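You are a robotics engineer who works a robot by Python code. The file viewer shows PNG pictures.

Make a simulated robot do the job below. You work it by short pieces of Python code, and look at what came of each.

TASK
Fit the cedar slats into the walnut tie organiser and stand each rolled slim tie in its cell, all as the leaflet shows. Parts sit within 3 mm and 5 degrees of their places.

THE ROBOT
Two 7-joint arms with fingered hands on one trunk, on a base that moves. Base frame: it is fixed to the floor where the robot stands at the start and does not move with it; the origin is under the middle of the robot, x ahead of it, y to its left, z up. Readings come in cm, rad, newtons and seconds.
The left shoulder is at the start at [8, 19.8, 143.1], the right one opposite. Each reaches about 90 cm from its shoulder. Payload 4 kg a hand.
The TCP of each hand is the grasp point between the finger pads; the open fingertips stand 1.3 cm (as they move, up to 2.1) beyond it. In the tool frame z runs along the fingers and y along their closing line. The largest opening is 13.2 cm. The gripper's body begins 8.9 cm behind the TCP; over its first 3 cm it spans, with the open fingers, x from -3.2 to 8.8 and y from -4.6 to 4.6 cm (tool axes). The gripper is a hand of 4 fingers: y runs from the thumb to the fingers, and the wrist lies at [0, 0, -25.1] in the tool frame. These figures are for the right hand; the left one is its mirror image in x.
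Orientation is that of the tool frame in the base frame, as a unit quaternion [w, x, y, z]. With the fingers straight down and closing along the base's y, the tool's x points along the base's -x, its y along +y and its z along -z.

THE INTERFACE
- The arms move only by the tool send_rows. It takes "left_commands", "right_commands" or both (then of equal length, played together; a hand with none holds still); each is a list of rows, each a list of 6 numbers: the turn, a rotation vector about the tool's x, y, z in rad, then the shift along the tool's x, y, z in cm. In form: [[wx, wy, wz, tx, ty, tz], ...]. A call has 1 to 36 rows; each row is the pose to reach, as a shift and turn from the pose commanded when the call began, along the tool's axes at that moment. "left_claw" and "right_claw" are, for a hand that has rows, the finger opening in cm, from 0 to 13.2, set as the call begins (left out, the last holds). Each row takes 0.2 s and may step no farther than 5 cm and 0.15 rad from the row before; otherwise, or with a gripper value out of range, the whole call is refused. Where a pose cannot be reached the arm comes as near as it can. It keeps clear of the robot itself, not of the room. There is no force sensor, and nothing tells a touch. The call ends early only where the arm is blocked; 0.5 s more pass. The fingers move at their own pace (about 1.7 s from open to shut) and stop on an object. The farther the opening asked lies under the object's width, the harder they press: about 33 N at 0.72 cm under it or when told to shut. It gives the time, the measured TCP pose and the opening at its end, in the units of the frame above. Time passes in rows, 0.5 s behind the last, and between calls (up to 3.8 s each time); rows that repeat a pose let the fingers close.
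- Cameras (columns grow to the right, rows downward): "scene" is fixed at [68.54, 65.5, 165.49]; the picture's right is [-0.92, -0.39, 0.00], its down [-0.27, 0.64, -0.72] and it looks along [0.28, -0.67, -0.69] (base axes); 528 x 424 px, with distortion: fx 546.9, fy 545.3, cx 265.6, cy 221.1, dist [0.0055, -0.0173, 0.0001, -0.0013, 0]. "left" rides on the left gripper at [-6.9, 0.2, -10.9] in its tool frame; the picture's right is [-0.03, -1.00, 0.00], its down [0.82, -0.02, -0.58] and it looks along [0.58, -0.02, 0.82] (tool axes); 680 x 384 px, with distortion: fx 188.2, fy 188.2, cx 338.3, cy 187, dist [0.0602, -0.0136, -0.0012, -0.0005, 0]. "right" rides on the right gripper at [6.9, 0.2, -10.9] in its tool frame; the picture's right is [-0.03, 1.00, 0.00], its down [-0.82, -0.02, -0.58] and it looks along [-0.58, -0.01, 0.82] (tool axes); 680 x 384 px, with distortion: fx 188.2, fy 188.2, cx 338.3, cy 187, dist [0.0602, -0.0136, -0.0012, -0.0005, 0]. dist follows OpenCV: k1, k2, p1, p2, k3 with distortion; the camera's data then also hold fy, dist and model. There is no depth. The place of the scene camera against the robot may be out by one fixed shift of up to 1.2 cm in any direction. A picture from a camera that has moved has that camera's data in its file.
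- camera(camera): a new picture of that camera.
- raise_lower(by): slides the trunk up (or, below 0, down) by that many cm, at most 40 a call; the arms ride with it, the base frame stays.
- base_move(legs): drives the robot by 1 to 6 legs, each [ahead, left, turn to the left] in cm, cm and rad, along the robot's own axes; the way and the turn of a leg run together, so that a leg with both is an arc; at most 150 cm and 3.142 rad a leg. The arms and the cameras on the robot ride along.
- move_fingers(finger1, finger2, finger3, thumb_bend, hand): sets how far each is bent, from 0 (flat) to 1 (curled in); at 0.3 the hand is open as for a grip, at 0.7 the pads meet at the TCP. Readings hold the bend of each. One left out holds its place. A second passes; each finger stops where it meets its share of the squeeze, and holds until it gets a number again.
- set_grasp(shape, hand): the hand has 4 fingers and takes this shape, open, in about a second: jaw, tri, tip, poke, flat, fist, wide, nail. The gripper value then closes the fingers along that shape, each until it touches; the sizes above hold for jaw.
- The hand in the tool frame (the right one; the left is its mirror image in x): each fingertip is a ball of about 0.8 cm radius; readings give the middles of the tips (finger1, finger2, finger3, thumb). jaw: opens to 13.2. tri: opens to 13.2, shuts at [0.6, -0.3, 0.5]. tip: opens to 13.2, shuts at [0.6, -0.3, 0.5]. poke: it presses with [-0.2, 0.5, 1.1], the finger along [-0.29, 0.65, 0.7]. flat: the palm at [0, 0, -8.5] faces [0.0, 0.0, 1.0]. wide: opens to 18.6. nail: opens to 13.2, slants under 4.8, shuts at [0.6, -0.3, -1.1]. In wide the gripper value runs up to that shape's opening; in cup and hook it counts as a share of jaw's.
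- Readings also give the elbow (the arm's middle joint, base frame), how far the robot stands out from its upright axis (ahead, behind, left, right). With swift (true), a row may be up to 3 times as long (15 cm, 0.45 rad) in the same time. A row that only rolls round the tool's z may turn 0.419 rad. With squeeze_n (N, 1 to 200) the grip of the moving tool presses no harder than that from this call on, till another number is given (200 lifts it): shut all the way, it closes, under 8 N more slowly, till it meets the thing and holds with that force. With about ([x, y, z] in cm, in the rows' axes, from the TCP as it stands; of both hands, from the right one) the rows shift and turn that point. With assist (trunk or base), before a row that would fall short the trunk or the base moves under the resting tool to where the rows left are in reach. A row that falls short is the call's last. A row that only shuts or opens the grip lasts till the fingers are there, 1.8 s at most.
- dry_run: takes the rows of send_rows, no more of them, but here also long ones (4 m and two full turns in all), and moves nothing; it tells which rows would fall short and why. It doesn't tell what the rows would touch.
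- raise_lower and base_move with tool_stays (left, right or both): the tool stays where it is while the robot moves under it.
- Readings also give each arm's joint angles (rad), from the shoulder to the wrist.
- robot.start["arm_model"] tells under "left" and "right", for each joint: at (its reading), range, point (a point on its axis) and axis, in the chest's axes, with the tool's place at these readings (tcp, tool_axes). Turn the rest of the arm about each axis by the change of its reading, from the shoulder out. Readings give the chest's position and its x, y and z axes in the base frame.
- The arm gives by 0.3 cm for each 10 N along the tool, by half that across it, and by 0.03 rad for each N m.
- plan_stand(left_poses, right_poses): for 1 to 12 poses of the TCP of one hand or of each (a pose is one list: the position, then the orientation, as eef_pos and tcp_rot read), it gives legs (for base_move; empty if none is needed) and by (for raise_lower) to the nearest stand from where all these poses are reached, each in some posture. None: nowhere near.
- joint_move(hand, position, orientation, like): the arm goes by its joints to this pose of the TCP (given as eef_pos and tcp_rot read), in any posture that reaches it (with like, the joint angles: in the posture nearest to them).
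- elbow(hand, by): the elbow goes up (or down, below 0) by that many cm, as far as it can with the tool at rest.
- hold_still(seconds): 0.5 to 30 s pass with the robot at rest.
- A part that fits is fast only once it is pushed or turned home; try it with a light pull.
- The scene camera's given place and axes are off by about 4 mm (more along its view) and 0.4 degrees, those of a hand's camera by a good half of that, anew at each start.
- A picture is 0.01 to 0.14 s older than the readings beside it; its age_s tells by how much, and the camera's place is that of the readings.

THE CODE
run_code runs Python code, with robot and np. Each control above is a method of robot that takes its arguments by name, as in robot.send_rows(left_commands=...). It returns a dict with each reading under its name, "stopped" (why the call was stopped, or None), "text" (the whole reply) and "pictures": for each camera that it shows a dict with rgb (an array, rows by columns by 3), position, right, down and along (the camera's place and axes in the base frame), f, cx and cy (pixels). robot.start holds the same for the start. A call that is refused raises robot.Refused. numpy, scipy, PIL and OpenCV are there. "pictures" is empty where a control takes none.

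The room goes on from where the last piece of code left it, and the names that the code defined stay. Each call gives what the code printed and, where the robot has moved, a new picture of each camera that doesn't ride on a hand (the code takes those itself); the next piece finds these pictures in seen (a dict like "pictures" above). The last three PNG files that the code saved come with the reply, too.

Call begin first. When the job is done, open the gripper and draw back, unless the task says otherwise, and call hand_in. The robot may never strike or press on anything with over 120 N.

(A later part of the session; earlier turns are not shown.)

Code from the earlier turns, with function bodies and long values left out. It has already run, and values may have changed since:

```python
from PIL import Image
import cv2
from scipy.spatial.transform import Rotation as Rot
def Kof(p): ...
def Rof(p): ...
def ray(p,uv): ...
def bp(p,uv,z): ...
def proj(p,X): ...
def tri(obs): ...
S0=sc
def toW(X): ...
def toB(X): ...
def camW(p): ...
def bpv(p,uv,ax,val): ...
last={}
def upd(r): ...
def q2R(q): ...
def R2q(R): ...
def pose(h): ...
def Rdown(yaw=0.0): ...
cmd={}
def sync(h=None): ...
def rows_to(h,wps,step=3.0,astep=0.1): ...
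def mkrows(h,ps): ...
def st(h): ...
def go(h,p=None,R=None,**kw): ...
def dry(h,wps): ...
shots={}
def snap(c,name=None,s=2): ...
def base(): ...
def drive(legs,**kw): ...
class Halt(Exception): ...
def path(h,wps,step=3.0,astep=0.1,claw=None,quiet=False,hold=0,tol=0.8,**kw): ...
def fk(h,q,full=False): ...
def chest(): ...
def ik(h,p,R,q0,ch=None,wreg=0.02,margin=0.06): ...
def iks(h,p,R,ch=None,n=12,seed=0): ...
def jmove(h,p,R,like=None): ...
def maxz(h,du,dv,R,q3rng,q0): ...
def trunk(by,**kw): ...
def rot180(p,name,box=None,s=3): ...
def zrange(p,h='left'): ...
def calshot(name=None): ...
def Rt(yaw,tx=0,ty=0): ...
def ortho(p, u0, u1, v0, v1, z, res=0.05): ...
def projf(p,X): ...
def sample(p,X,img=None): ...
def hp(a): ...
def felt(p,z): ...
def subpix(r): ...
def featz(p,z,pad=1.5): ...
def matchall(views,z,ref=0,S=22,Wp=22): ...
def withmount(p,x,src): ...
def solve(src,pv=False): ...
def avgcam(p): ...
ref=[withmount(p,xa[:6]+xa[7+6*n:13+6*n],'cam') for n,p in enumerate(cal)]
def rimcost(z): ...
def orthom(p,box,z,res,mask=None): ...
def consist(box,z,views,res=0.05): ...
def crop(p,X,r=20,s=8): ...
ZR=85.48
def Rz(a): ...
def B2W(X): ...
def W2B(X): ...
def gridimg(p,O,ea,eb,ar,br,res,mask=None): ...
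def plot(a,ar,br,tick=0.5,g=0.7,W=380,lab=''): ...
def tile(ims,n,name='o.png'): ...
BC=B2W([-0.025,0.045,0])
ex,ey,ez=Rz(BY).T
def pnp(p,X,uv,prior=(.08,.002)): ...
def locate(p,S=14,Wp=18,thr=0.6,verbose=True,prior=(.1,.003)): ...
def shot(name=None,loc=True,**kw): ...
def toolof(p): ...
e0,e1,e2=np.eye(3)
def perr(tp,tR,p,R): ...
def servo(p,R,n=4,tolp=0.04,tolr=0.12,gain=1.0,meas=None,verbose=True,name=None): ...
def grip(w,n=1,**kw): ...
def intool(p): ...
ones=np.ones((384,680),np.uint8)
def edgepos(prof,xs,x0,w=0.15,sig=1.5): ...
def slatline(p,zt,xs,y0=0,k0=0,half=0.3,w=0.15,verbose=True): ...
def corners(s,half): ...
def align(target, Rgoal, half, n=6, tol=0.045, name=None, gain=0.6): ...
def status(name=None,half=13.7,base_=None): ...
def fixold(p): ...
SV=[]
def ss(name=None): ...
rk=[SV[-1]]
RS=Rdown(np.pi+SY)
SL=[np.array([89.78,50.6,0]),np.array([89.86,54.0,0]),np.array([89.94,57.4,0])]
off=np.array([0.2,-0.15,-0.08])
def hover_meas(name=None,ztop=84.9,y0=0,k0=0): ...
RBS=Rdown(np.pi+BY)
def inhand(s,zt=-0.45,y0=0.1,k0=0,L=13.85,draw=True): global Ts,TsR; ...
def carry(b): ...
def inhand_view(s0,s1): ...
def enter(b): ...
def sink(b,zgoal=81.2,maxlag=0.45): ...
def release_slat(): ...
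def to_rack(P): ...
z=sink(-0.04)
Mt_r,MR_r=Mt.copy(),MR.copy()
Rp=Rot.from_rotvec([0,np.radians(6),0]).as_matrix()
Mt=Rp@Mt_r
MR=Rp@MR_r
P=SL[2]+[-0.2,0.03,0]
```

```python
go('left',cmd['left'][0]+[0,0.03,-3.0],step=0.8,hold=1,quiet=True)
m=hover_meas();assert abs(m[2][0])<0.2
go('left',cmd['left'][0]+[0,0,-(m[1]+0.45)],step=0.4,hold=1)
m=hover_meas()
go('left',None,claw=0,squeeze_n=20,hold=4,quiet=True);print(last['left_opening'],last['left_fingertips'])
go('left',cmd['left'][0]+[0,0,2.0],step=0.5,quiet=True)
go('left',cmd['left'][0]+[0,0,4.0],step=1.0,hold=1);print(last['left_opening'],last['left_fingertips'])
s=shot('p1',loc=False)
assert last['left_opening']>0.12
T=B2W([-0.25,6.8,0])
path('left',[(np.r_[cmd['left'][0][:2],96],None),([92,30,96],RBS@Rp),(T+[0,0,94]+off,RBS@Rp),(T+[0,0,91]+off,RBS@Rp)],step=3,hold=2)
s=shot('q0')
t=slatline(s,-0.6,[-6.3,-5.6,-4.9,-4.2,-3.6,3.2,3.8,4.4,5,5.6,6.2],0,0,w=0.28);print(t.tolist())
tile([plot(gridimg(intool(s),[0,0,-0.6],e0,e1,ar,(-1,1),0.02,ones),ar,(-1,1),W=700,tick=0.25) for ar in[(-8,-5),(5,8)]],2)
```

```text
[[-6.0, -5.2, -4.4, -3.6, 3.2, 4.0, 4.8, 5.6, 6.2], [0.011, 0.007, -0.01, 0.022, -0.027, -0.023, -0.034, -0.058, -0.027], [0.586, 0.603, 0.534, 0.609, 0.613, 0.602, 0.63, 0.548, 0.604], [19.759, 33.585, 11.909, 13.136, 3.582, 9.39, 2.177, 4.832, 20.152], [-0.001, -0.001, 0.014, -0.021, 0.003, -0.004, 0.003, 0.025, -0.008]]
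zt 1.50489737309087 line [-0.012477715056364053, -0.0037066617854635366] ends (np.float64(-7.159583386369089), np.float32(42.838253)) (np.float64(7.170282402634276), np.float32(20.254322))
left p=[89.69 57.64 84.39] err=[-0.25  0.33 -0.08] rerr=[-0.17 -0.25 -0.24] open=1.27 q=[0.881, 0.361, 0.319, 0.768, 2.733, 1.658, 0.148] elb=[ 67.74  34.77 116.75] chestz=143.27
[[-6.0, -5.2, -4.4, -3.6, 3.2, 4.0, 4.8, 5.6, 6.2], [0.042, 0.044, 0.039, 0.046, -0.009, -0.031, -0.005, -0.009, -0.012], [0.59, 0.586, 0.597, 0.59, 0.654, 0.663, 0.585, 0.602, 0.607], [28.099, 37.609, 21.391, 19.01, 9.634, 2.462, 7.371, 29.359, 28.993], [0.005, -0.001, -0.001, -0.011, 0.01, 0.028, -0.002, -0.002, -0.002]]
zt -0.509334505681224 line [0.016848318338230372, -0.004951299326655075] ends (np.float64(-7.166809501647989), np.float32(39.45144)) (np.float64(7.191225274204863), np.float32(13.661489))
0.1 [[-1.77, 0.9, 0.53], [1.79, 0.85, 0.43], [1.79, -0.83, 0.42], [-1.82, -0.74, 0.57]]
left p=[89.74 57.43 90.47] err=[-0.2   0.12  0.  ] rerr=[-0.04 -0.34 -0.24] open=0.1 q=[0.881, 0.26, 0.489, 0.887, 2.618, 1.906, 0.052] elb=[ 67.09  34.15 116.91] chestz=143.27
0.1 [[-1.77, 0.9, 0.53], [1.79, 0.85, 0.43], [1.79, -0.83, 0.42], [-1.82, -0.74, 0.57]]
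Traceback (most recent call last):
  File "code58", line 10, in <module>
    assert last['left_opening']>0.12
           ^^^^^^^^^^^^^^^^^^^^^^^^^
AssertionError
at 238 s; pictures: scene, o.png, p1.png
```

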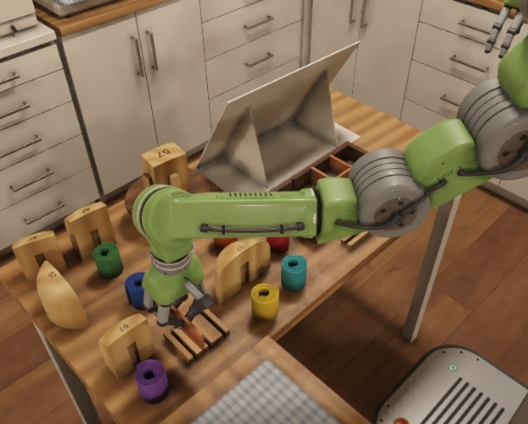

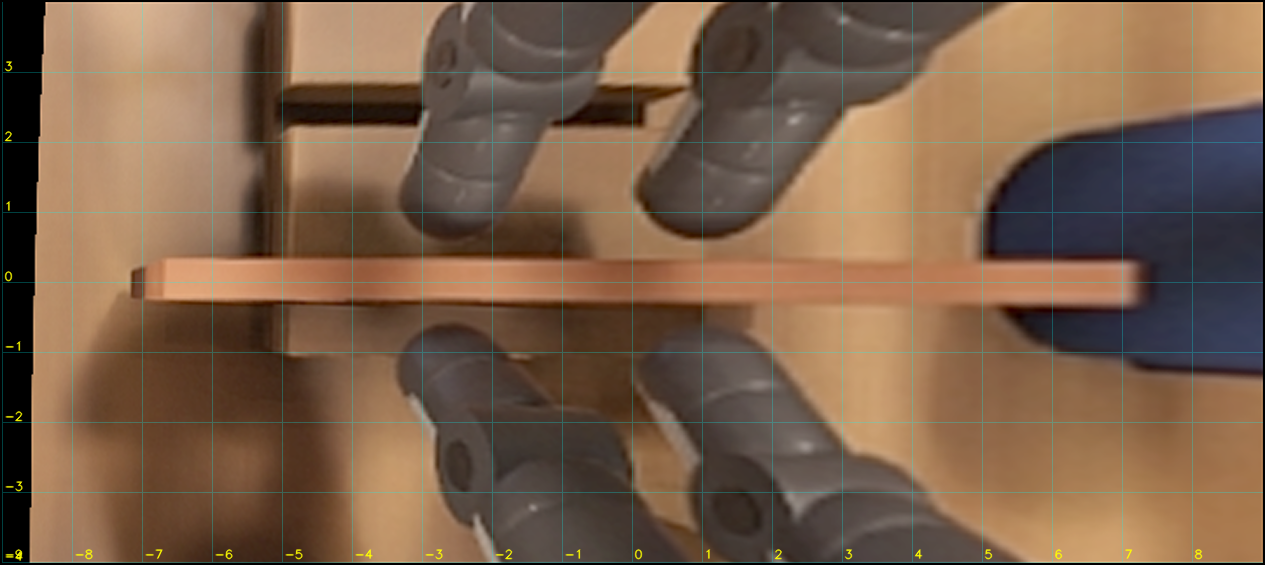

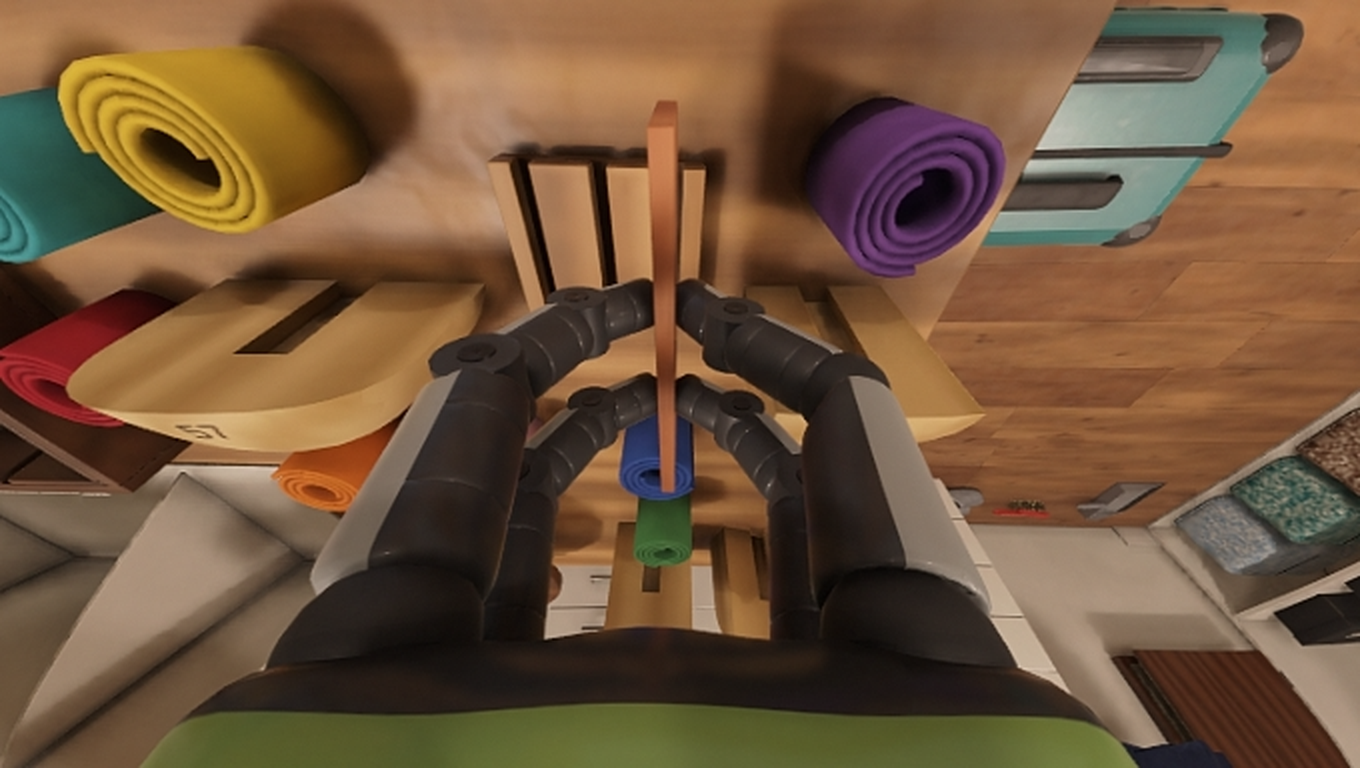

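```python
T=B2W([-0.25,6.8,0])
path('left',[(np.r_[cmd['left'][0][:2],96],None),([92,30,96],RBS@Rp),(T+[0,0,94]+off,RBS@Rp),(T+[0,0,91]+off,RBS@Rp)],step=3,hold=2)
s=shot('q0')
t=slatline(s,-0.6,[-6.1,-5.6,-4.9,-4.2,-3.6,3.2,3.8,4.4,5,5.6,6.2],0,-0.015,w=0.28);print(t.tolist())
tile([plot(gridimg(intool(s),[0,0,-0.6],e0,e1,ar,(-1,1),0.02,ones),ar,(-1,1),W=700,tick=0.25) for ar in[(-8,-5),(5,8)]],2)
```

```text
left p=[97.67 12.59 91.17] err=[-0.19  0.24  0.25] rerr=[ 0.07 -0.07 -0.08] open=0.1 q=[-0.178, -0.068, 0.531, 1.326, 2.419, 2.075, 1.037] elb=[ 64.91  18.37 112.91] chestz=143.24
locate n 30 dpos [ 0.1  -0.04  0.06] drot [-0.06  0.2  -0.12] px 0.063
[[-6.1, -5.6, -4.9, -4.2, -3.6, 3.2, 3.8, 4.4, 5.0, 5.6, 6.2], [0.158, 0.139, 0.126, 0.107, 0.124, -0.01, -0.019, -0.026, -0.035, -0.056, -0.071], [0.647, 0.653, 0.653, 0.63, 0.612, 0.577, 0.588, 0.595, 0.598, 0.59, 0.579], [13.437, 6.999, 13.846, 7.851, 6.102, 22.446, 21.649, 21.486, 19.565, 17.771, 16.984], [-0.008, 0.003, 0.004, 0.01, -0.016, -0.0, -0.002, -0.005, -0.006, 0.004, 0.009]]
[0.04520930849855058, -0.017292377231909756]
at 243 s; pictures: scene, q0.png, o.png
```

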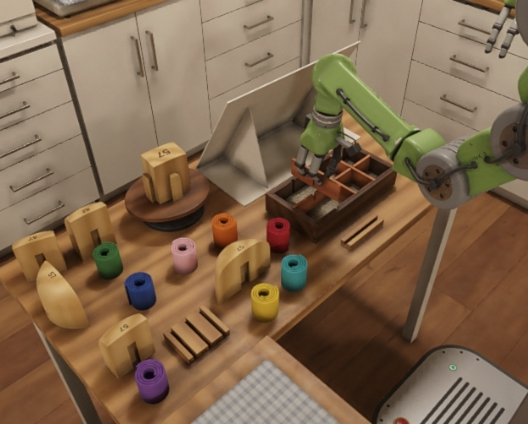

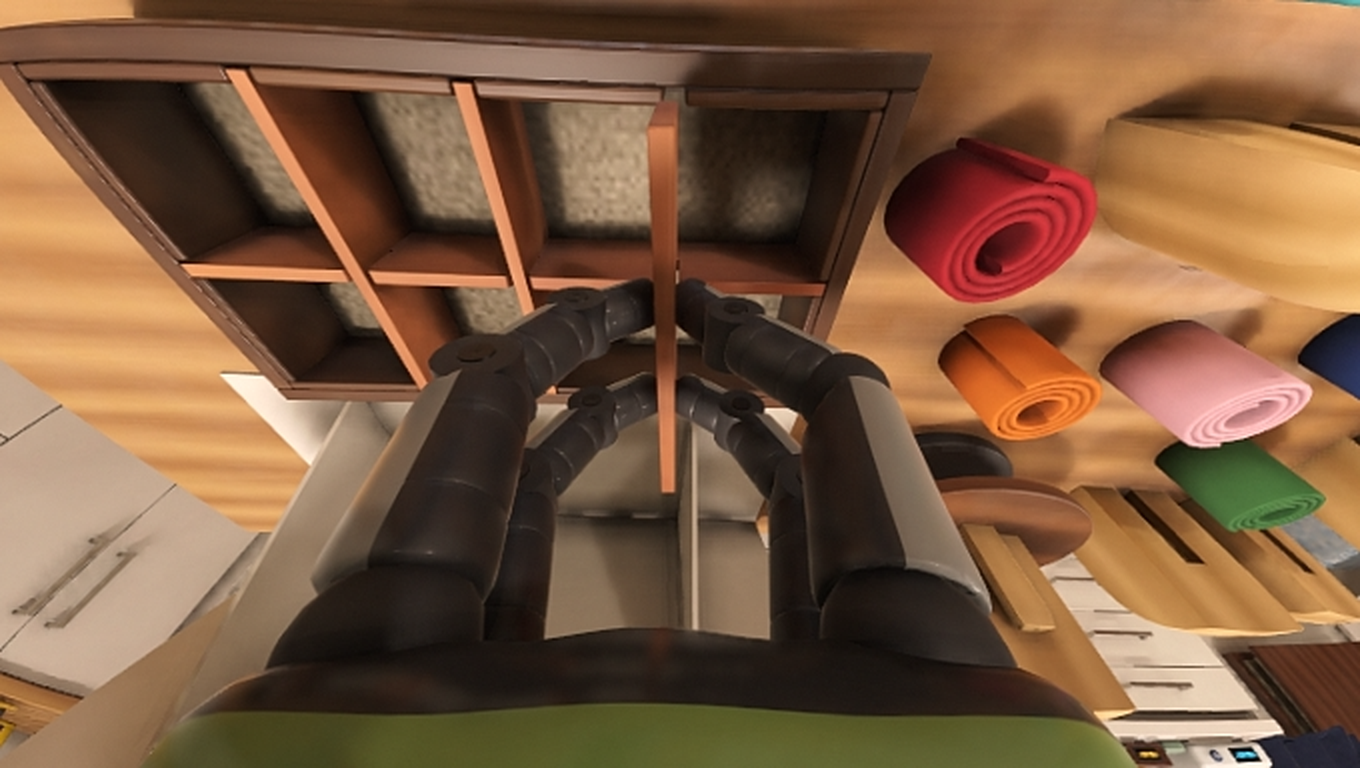

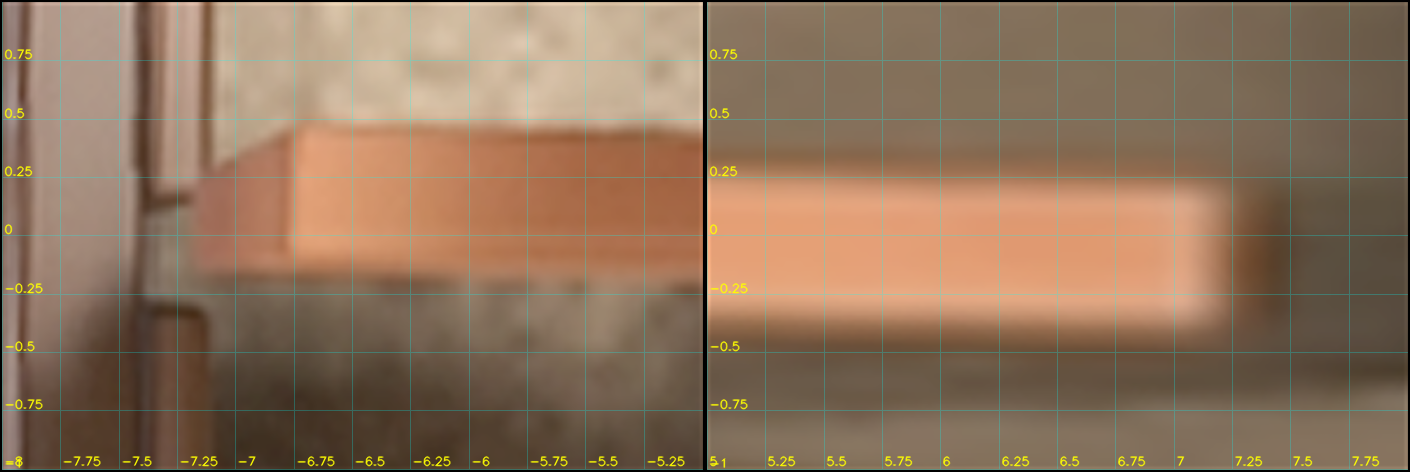

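```python
Ts=np.array([0.17,0.04,-0.70]);TsR=Rot.from_rotvec([0,0,-0.0178]).as_matrix()
enter(6.79)
```

```text
n 29 E [[0.028, -0.152, 1.922], [0.026, 0.038, 1.888]] dr [-0.05 -0.14 -0.79]
 n 22 E [[-0.121, 0.015, -0.038], [-0.121, 0.105, 0.067]] dr [ 0.29  0.43 -0.37]
 n 20 E [[0.015, 0.107, 0.037], [0.014, 0.06, 0.049]] dr [-0.16  0.05  0.19]
 n 22 E [[0.018, 0.1, 0.05], [0.018, 0.051, 0.05]] dr [-0.09  0.    0.2 ]
 n 21 E [[0.035, -0.055, -0.013], [0.035, -0.099, -0.012]] dr [-0.09  0.01  0.18]
 n 20 E [[0.02, -0.081, 0.01], [0.019, -0.006, 0.073]] dr [ 0.2   0.26 -0.31]
 n 22 E [[-0.025, -0.006, -0.071], [-0.026, 0.08, -0.088]] dr [-0.22 -0.07 -0.36]
 n 19 corners [[-6.973, 6.732, 85.484], [6.827, 6.808, 85.441]] cmd-true [ 0.19 -0.15 -0.25] cmd-read [ 0.28 -0.22 -0.26]
 n 22 corners [[-6.948, 6.774, 85.118], [6.852, 6.83, 85.105]] cmd-true [ 0.18 -0.19 -0.15] cmd-read [ 0.25 -0.2  -0.05]
 n 20 corners [[-6.925, 6.762, 84.911], [6.875, 6.832, 84.875]] cmd-true [ 0.15 -0.18 -0.23] cmd-read [ 0.17 -0.18 -0.19]
at 250 s; pictures: scene, q1.png, o.png
```

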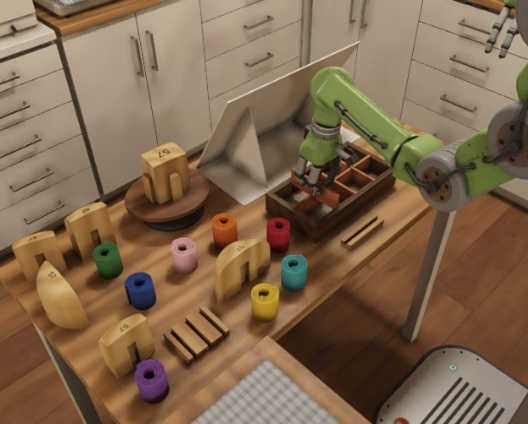

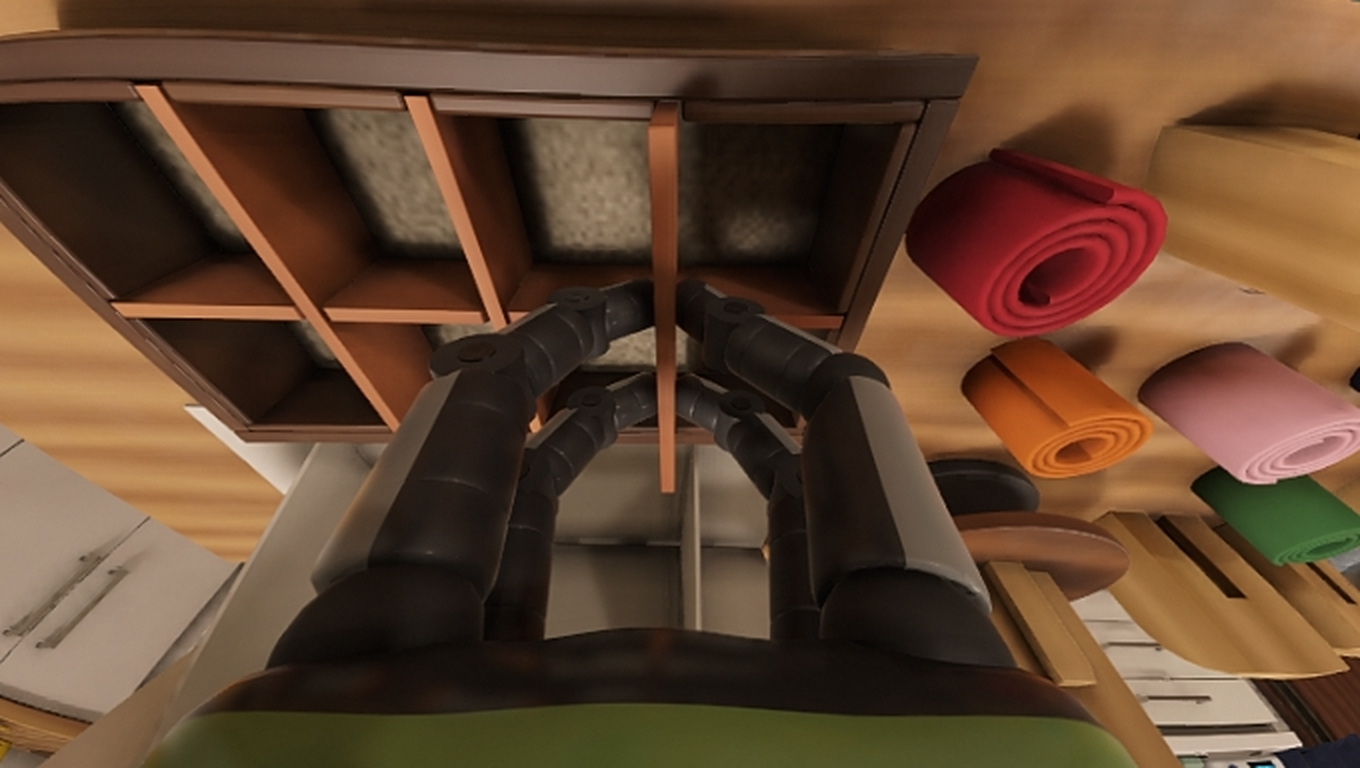

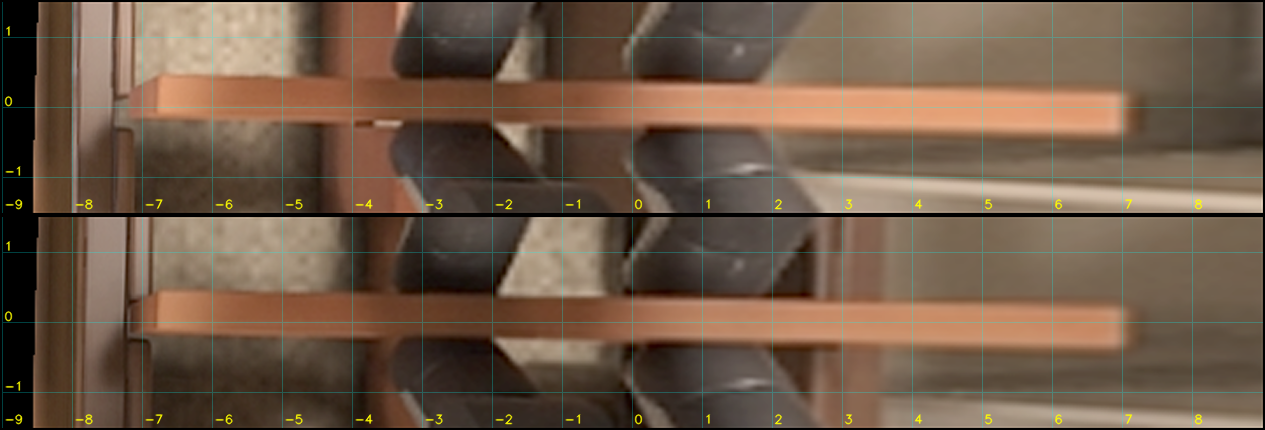

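```python
z=sink(6.79,maxlag=0.5)
assert z<81.55
release_slat()
Mt,MR=Mt_r.copy(),MR_r.copy()
go('left',BC+[0,0,94],RBS,claw=13.2,hold=6);f1=shot('f1')
go('left',BC+[-1,4,94],Rdown(np.pi/2),hold=2);f2=shot('f2')
tile([plot(gridimg(p,BC+[0,0,ZR],ey,ex,(-15,15),(-8.2,8.2),0.03),(-15,15),(-8.2,8.2),W=1200,tick=1) for p in(f1,f2)],1)
```

```text
n 19 [[-6.92, 6.77, 84.91], [6.88, 6.83, 84.86]] lag 0.22
 n 21 [[-6.89, 6.77, 84.22], [6.91, 6.83, 84.15]] lag 0.22
 n 21 [[-6.9, 6.78, 83.49], [6.9, 6.84, 83.45]] lag 0.21
 n 21 [[-6.92, 6.76, 82.71], [6.88, 6.78, 82.69]] lag 0.13
 n 16 [[-6.91, 6.69, 82.04], [6.89, 6.84, 81.96]] lag 0.14
 n 15 [[-6.9, 6.78, 81.48], [6.9, 6.86, 81.45]] lag 0.3
 n 16 [[-6.89, 6.77, 81.44], [6.91, 6.85, 81.45]] lag 0.54
open 1.53 [[-1.85, 1.58, 0.46], [1.82, 1.53, 0.45], [1.82, -1.58, 0.55], [-1.79, -1.59, 0.6]]
left p=[97.71  5.93 94.35] err=[-0.15  0.24  0.35] rerr=[ 0.16 -0.2  -0.28] open=13.17 q=[-0.312, 0.04, 0.627, 1.155, 2.306, 2.288, 1.042] elb=[ 68.29  15.61 115.44] chestz=143.2
locate n 54 dpos [ 0.03  0.01 -0.  ] drot [-0.02  0.02 -0.03] px 0.043
left p=[96.64  9.94 94.16] err=[-0.22  0.24  0.16] rerr=[ 0.19 -0.13 -0.01] open=13.17 q=[-0.234, -0.131, 0.859, 1.056, 2.347, 2.227, -0.557] elb=[ 66.52  17.42 116.43] chestz=143.2
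locate n 46 dpos [ 0.06 -0.12  0.03] drot [ 0.01  0.15 -0.03] px 0.07
at 266 s; pictures: scene, f1.png, f2.png, o.png
```

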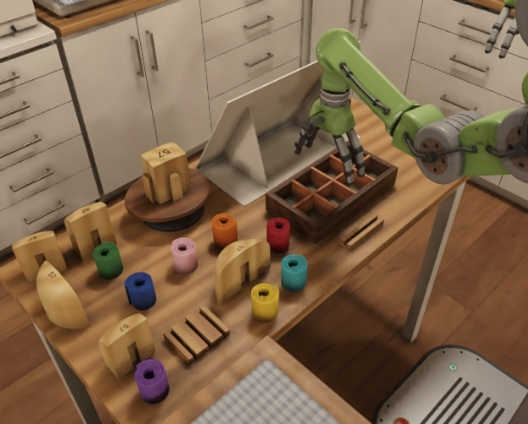

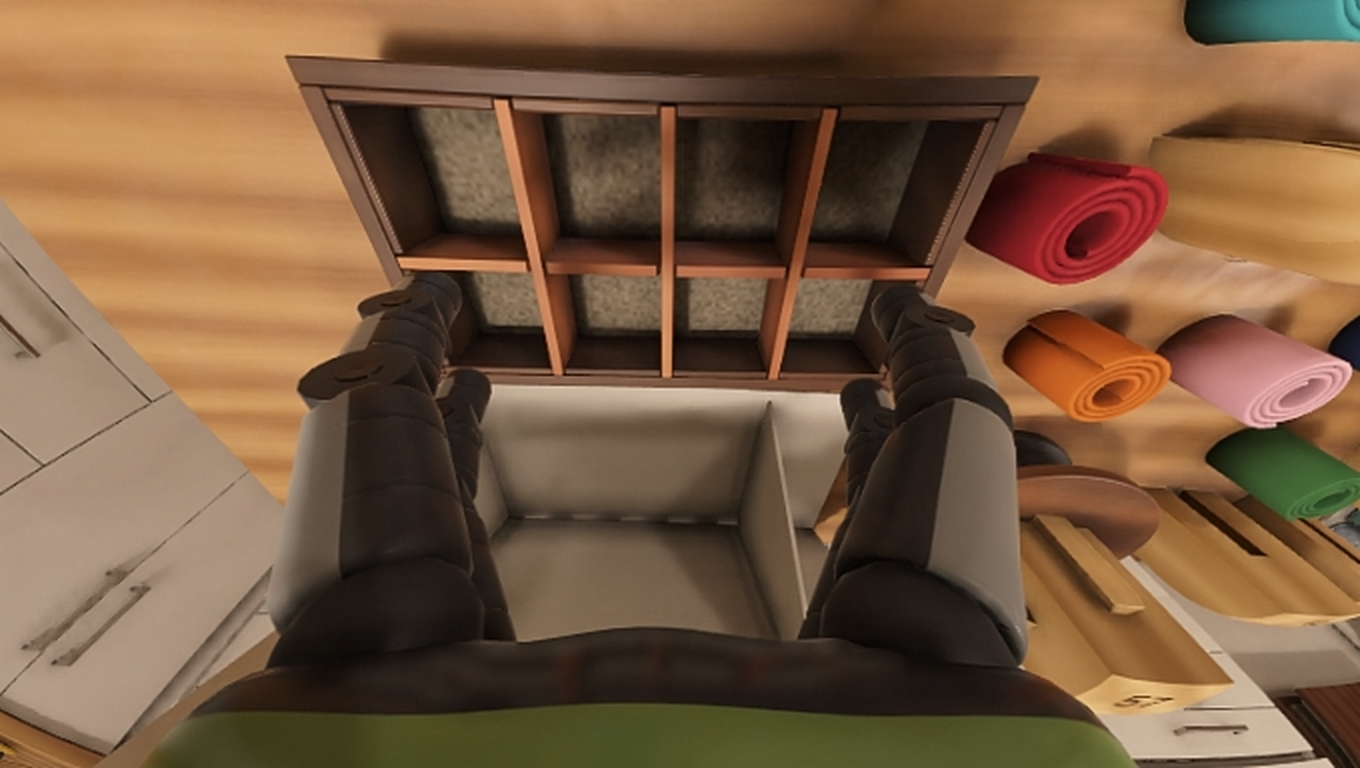

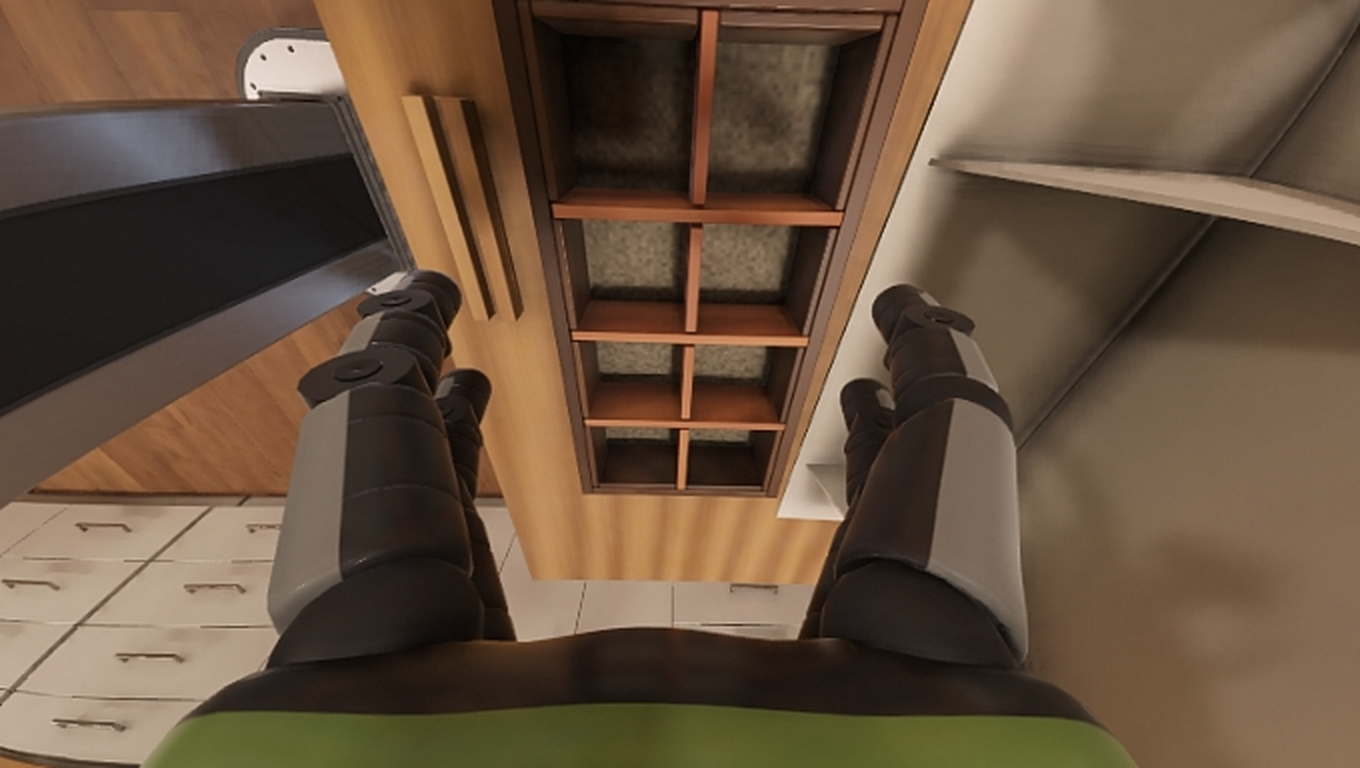

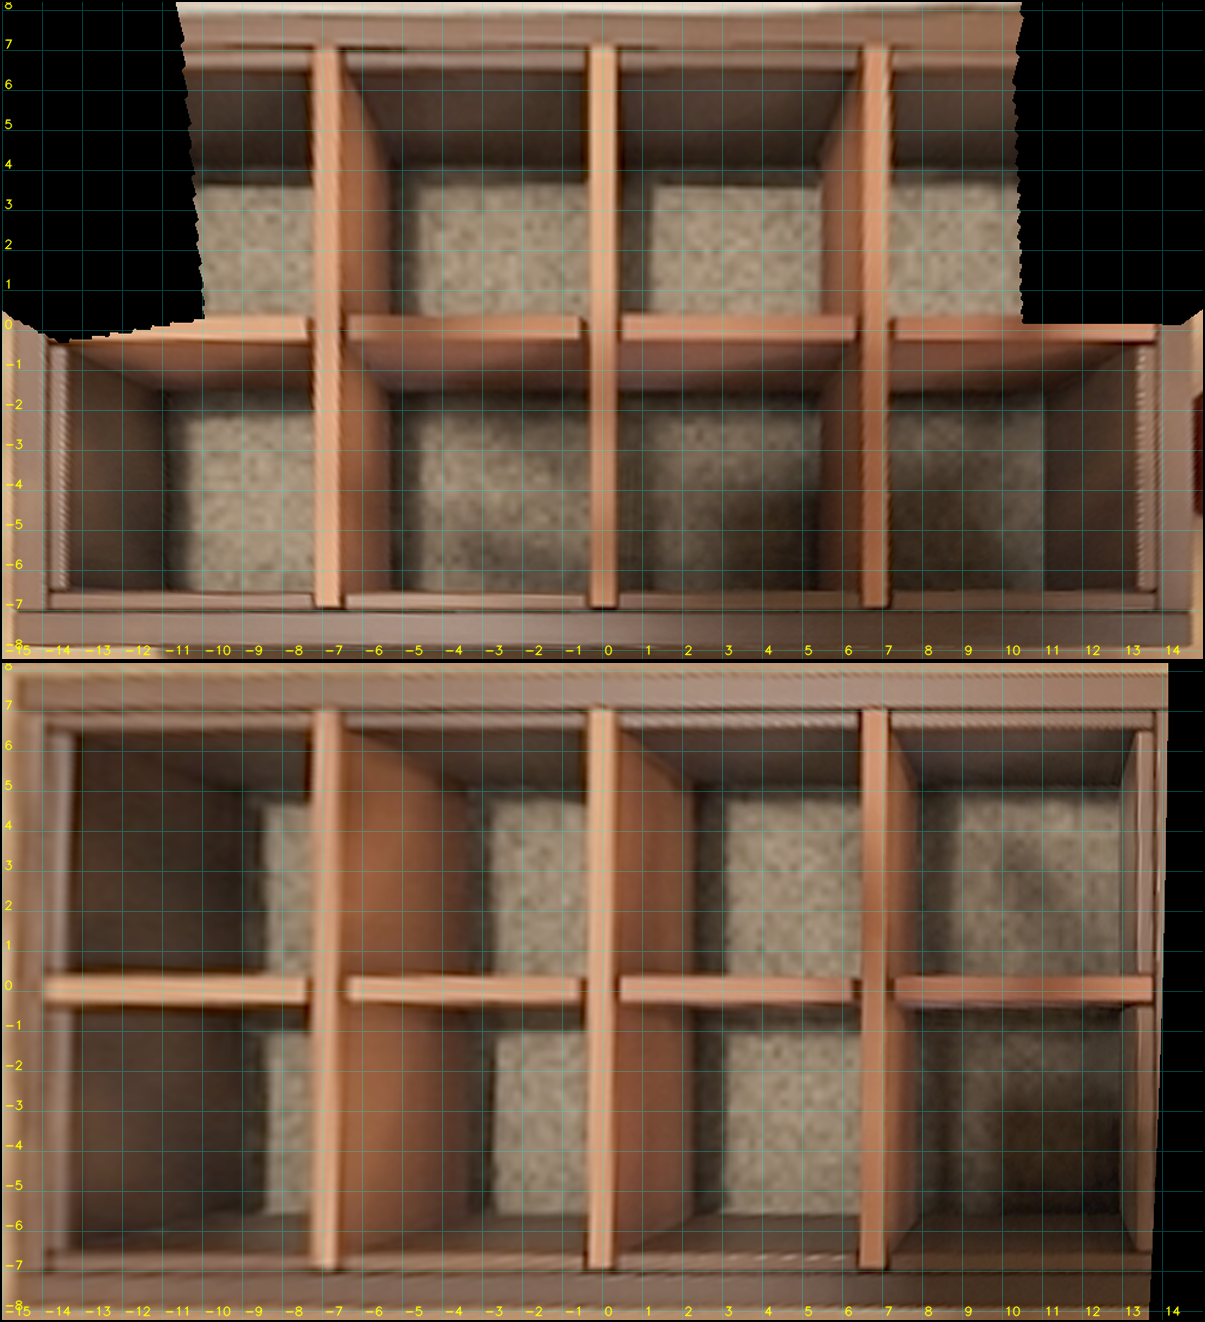

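```python
TV=SV+rk[1:]+[f1,shots['v2'],shots['s2'],ref[6],ref[8]]
ties=dict(red=(96.3,25.8),orange=(105.5,33.3),yellow=(85.7,41),green=(115.5,56),teal=(86.7,31.5),blue=(104.3,56),purple=(86.7,66.3),pink=(105.6,44.2))
for n,(u,v) in ties.items():
    zs=np.arange(85.2,87.6,0.1);c=[consist((u-2,u+2,v-2,v+2),z,TV,0.05) for z in zs];print(n,zs[int(np.nanargmax(c))].round(2),np.round(np.nanmax(c),2))
```

```text
red 86.0 0.39
orange 85.9 0.68
yellow 86.0 0.4
green 86.0 0.3
teal 86.0 0.41
blue 86.0 0.47
purple 85.4 0.37
pink 86.0 0.35
at 266 s; pictures: none, as the robot has not moved
```

```python
ZT=86.0
ims=[]
for n,(u,v) in ties.items():
    ar=(u-3.2,u+3.2);br=(v-3.2,v+3.2);best=[]
    for p in TV:
        a=gridimg(p,[0,0,ZT],e0,e1,ar,br,0.025);f=np.isfinite(a[30:-30,30:-30]).mean()
        best.append((np.linalg.norm(p['position']-[u,v,ZT])+ (1-f)*200,a))
    best.sort(key=lambda t:t[0]);ims.append(plot(best[0][1],ar,br,tick=1,lab=n))
tile(ims,4)
```

```text
at 266 s; pictures: o.png
```

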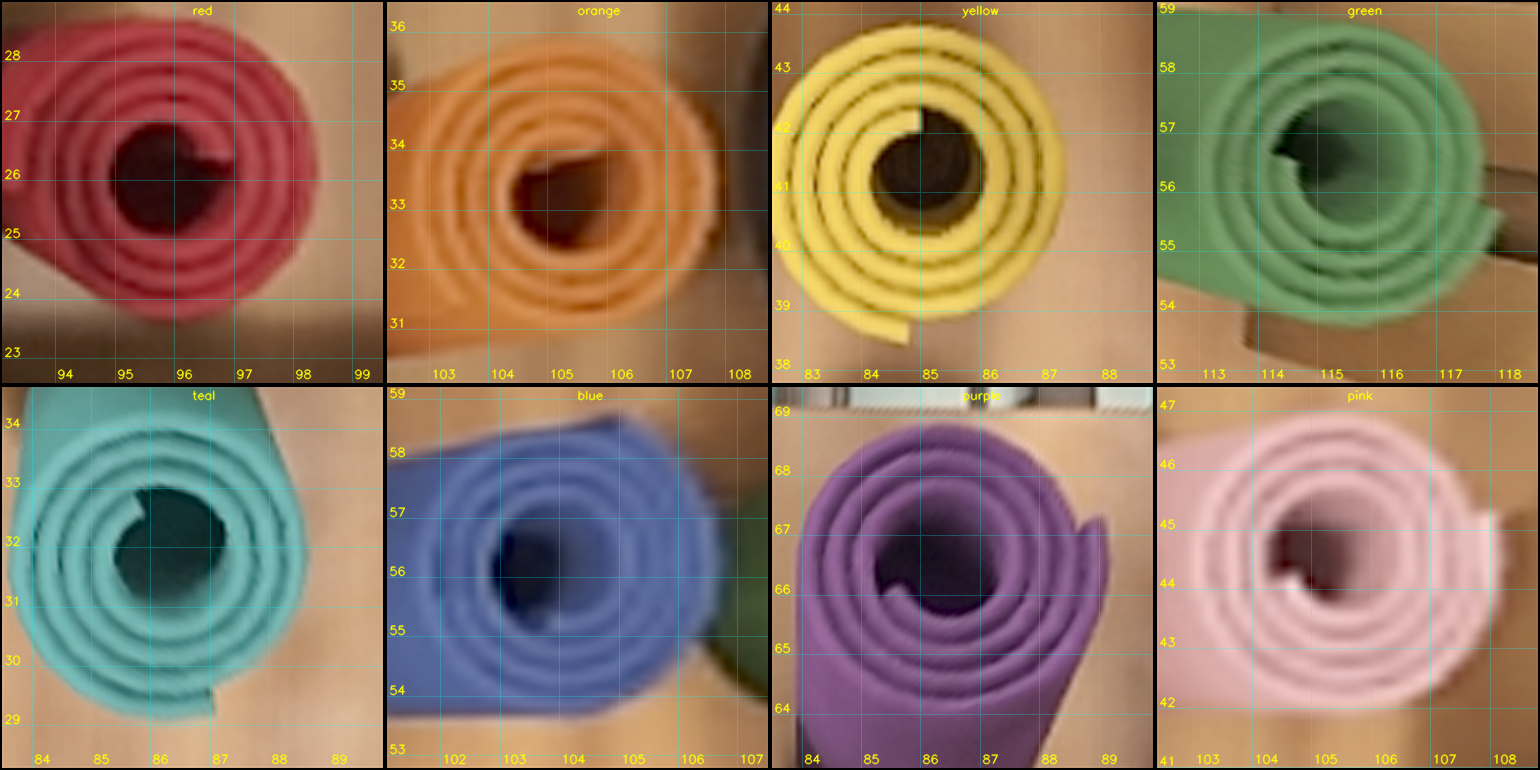

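```python
def spiral(p,c,z,rad=0.7,pitch=0.43,mask=None,hand=1,ret=False):
    res=0.04;Rr=2.4+rad+.3
    ar=(c[0]-Rr,c[0]+Rr);br=(c[1]-Rr,c[1]+Rr)
    a=gridimg(p,[0,0,z],e0,e1,ar,br,res,ones if mask is None else mask);ok=np.isfinite(a[...,0]);a=np.nan_to_num(a)
    g=np.log(a.max(2)+10);h=cv2.GaussianBlur(g,(0,0),1)-cv2.GaussianBlur(g,(0,0),4);h=np.clip(h,-.08,.08)*ok
    A,B=np.meshgrid(ar[0]+res*np.arange(h.shape[1]),br[0]+res*np.arange(h.shape[0]))
    def sc(x,pit=pitch):
        r=np.hypot(A-x[0],B-x[1]);w=np.clip((r-1.25)/.2,0,1)*np.clip((2.35-r)/.2,0,1)
        v=(h*w*np.exp(1j*(2*np.pi*r/pit-hand*np.arctan2(B-x[1],A-x[0])))).sum()
        return v/np.sqrt((h*h*w).sum()*w.sum()/2+1e-9)
    n=int(2.4/res);X,Y=np.meshgrid(np.arange(-n,n+1)*res,np.arange(-n,n+1)*res);r=np.hypot(X,Y);w=np.clip((r-1.25)/.2,0,1)*np.clip((2.35-r)/.2,0,1)
    K=w*np.exp(1j*(2*np.pi*r/pitch-hand*np.arctan2(Y,X)));h32=h.astype('float32')
    M=np.hypot(cv2.matchTemplate(h32,K.real.astype('float32'),cv2.TM_CCORR),cv2.matchTemplate(h32,K.imag.astype('float32'),cv2.TM_CCORR))
    j,i=np.unravel_index(M.argmax(),M.shape);x0=[A[0,i+n],B[j+n,0],pitch]
    from scipy.optimize import minimize
    s=minimize(lambda x:-abs(sc(x,x[2])),x0,method='Nelder-Mead',options=dict(initial_simplex=np.array(x0)+np.vstack([np.zeros(3),np.diag([.03,.03,.01])]),xatol=1e-3,fatol=1e-4))
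    return s.x[:2],s.x[2],-s.fun
ties=dict(red=(95.9,26.1),orange=(105.3,33.4),yellow=(85.0,41.3),green=(115.3,56.3),teal=(86.1,31.8),blue=(104.1,56.2),purple=(86.4,66.5),pink=(105.5,44.4))
for n,c in ties.items():
    o=[]
    for p in TV:
        if np.linalg.norm(p['position']-[*c,ZT])<36 and np.isfinite(gridimg(p,[0,0,ZT],e0,e1,(c[0]-2,c[0]+2),(c[1]-2,c[1]+2),.2)).all():
            x,pit,q=spiral(p,c,ZT);o.append((*x,pit,q))
    o=np.array(o);o=o[o[:,3]>0.45];print(n,np.round(o,3).tolist())
```

```text
red [[95.919, 26.098, 0.465, 0.936], [95.927, 26.017, 0.451, 0.862], [95.917, 26.017, 0.457, 0.933], [95.907, 26.019, 0.46, 0.932]]
orange [[105.339, 33.319, 0.452, 0.872], [105.352, 33.404, 0.449, 0.808]]
yellow [[85.001, 41.231, 0.461, 0.934], [85.056, 41.04, 0.459, 0.955], [84.896, 41.181, 0.469, 0.888], [85.064, 41.216, 0.459, 0.953]]
green [[115.341, 56.238, 0.454, 0.913], [115.491, 56.421, 0.456, 0.945]]
teal [[86.238, 31.79, 0.457, 0.944], [86.287, 31.659, 0.452, 0.946], [86.107, 31.782, 0.482, 0.659], [86.166, 31.709, 0.452, 0.952], [86.279, 31.829, 0.453, 0.943], [86.244, 31.664, 0.455, 0.953]]
blue [[104.018, 56.205, 0.452, 0.815], [103.879, 56.288, 0.455, 0.947], [104.043, 56.37, 0.468, 0.827]]
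purple [[86.388, 66.856, 0.466, 0.911], [86.362, 66.432, 0.482, 0.784], [86.403, 66.574, 0.469, 0.844], [86.443, 66.776, 0.469, 0.856]]
pink [[105.48, 44.569, 0.467, 0.883]]
at 266 s; pictures: none, as the robot has not moved
```

```python
def locshot(name=None):
    p0=shot(name,loc=False);p=locate(p0,verbose=False)
    if p['nloc']<12: p=p0;p['nloc']=0
    if name: shots[name]=p
    return p
def hover_tie(n,yaw,pre=6.0,zs=95,via=None):
    R=Rdown(yaw);c=np.array([*ties[n],0])
    wp=[(np.r_[cmd['left'][0][:2],zs],None)]+(via or [])+[(c+[0,0,zs]+off,R)]
    path('left',wp,claw=pre,quiet=True,step=3.5,astep=0.13)
    go('left',c+[0,0,89.0]+off,R,step=2,hold=2,quiet=True)
    s=locshot('t0');x,pit,q=spiral(s,ties[n],ZT,pitch=0.456);tp,tR=toolof(s)
    print(n,'centre',x,'pitch',round(pit,3),'q',round(q,2),'nloc',s['nloc'],'tcp',tp,'tilt',np.degrees(Rot.from_matrix(tR@R.T).as_rotvec()),'open',last['left_opening'])
    assert q>0.5
    go('left',cmd['left'][0]+np.r_[x-tp[:2],87.6-tp[2]],step=1,hold=2,quiet=True)
    s=locshot('t0');x,pit,q=spiral(s,x,ZT,pitch=0.456);tp,tR=toolof(s)
    print(n,'centre',x,'pitch',round(pit,3),'q',round(q,2),'nloc',s['nloc'],'tcp',tp);print(st('left'))
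    return x,tp
x,tp=hover_tie('red',np.pi/2)
```

```text
red centre [96.91 25.49] pitch 0.471 q 0.17 nloc 0 tcp [95.85 26.04 89.05] tilt [ 0.04 -0.04  0.03] open 5.98
Traceback (most recent call last):
  File "code65", line 19, in <module>
    x,tp=hover_tie('red',np.pi/2)
         ~~~~~~~~~^^^^^^^^^^^^^^^
  File "code65", line 14, in hover_tie
    assert q>0.5
           ^^^^^
AssertionError
at 270 s; pictures: scene, t0.png
```

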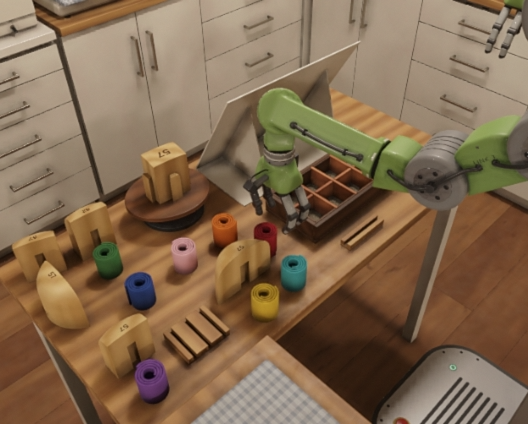

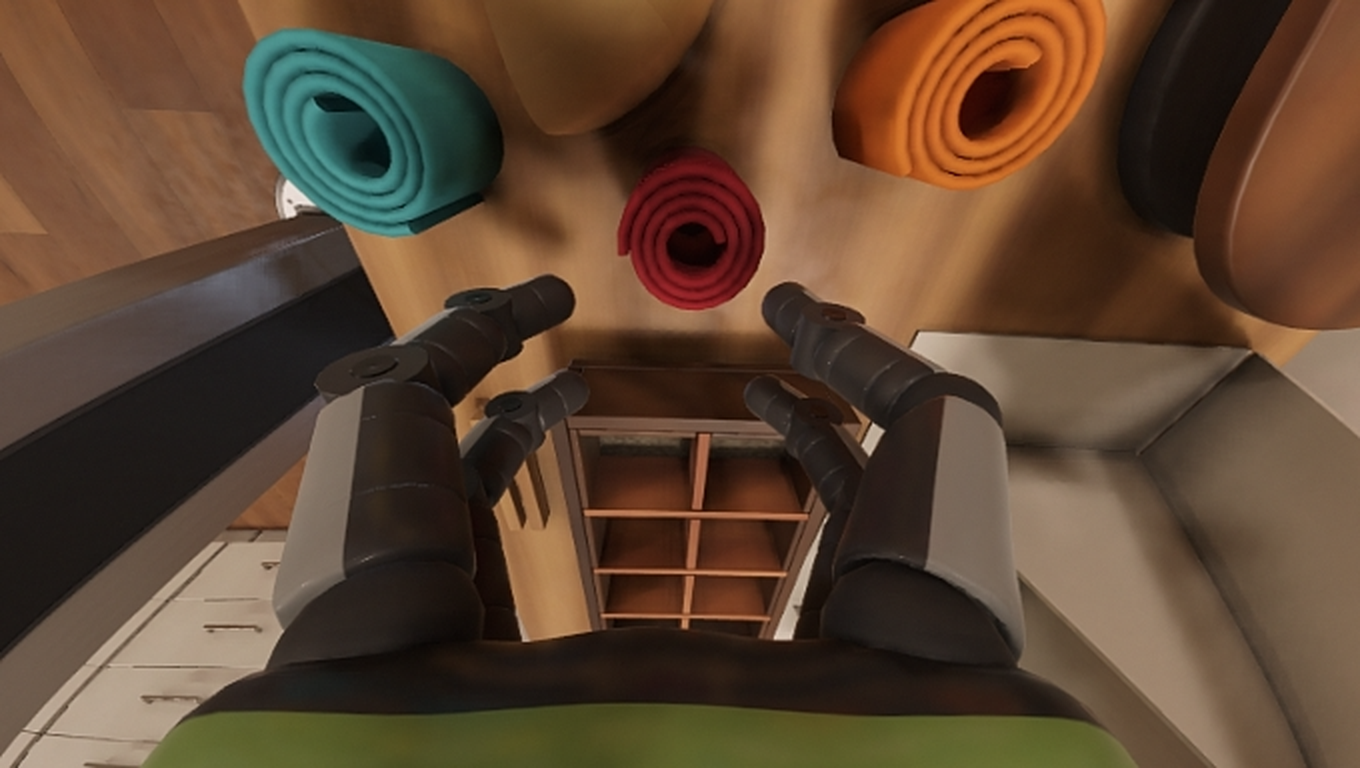

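```python
sc1=seen['scene']['rgb'].copy()
r=upd(robot.hold_still(seconds=1.5))
s=locshot('t0')
for n in['red','teal','orange']:
    print(n,spiral(s,ties[n] if n!='red' else bp(s,[695/2,240/2],ZT)[:2],ZT,pitch=0.456,rad=1.0))
sc2=robot.camera(camera='scene')['pictures']['scene']['rgb']
Image.fromarray(np.hstack([S0['rgb'],sc2])).resize((2112,848),Image.LANCZOS).save('o.png')
tile([plot(gridimg(s,BC+[0,0,ZR],ey,ex,(-5,16),(-8.2,8.2),0.03,ones),(-5,16),(-8.2,8.2),W=840,tick=1)],1,'o2.png')
```

```text
red (array([96.67, 28.95]), np.float64(0.4665990583154853), np.float64(0.9274784745022882))
teal (array([86.08, 31.68]), np.float64(0.4568800165091471), np.float64(0.93699559588736))
orange (array([105.15,  33.28]), np.float64(0.4571196585168594), np.float64(0.8671450589416305))
at 271 s; pictures: scene, t0.png, o2.png
```

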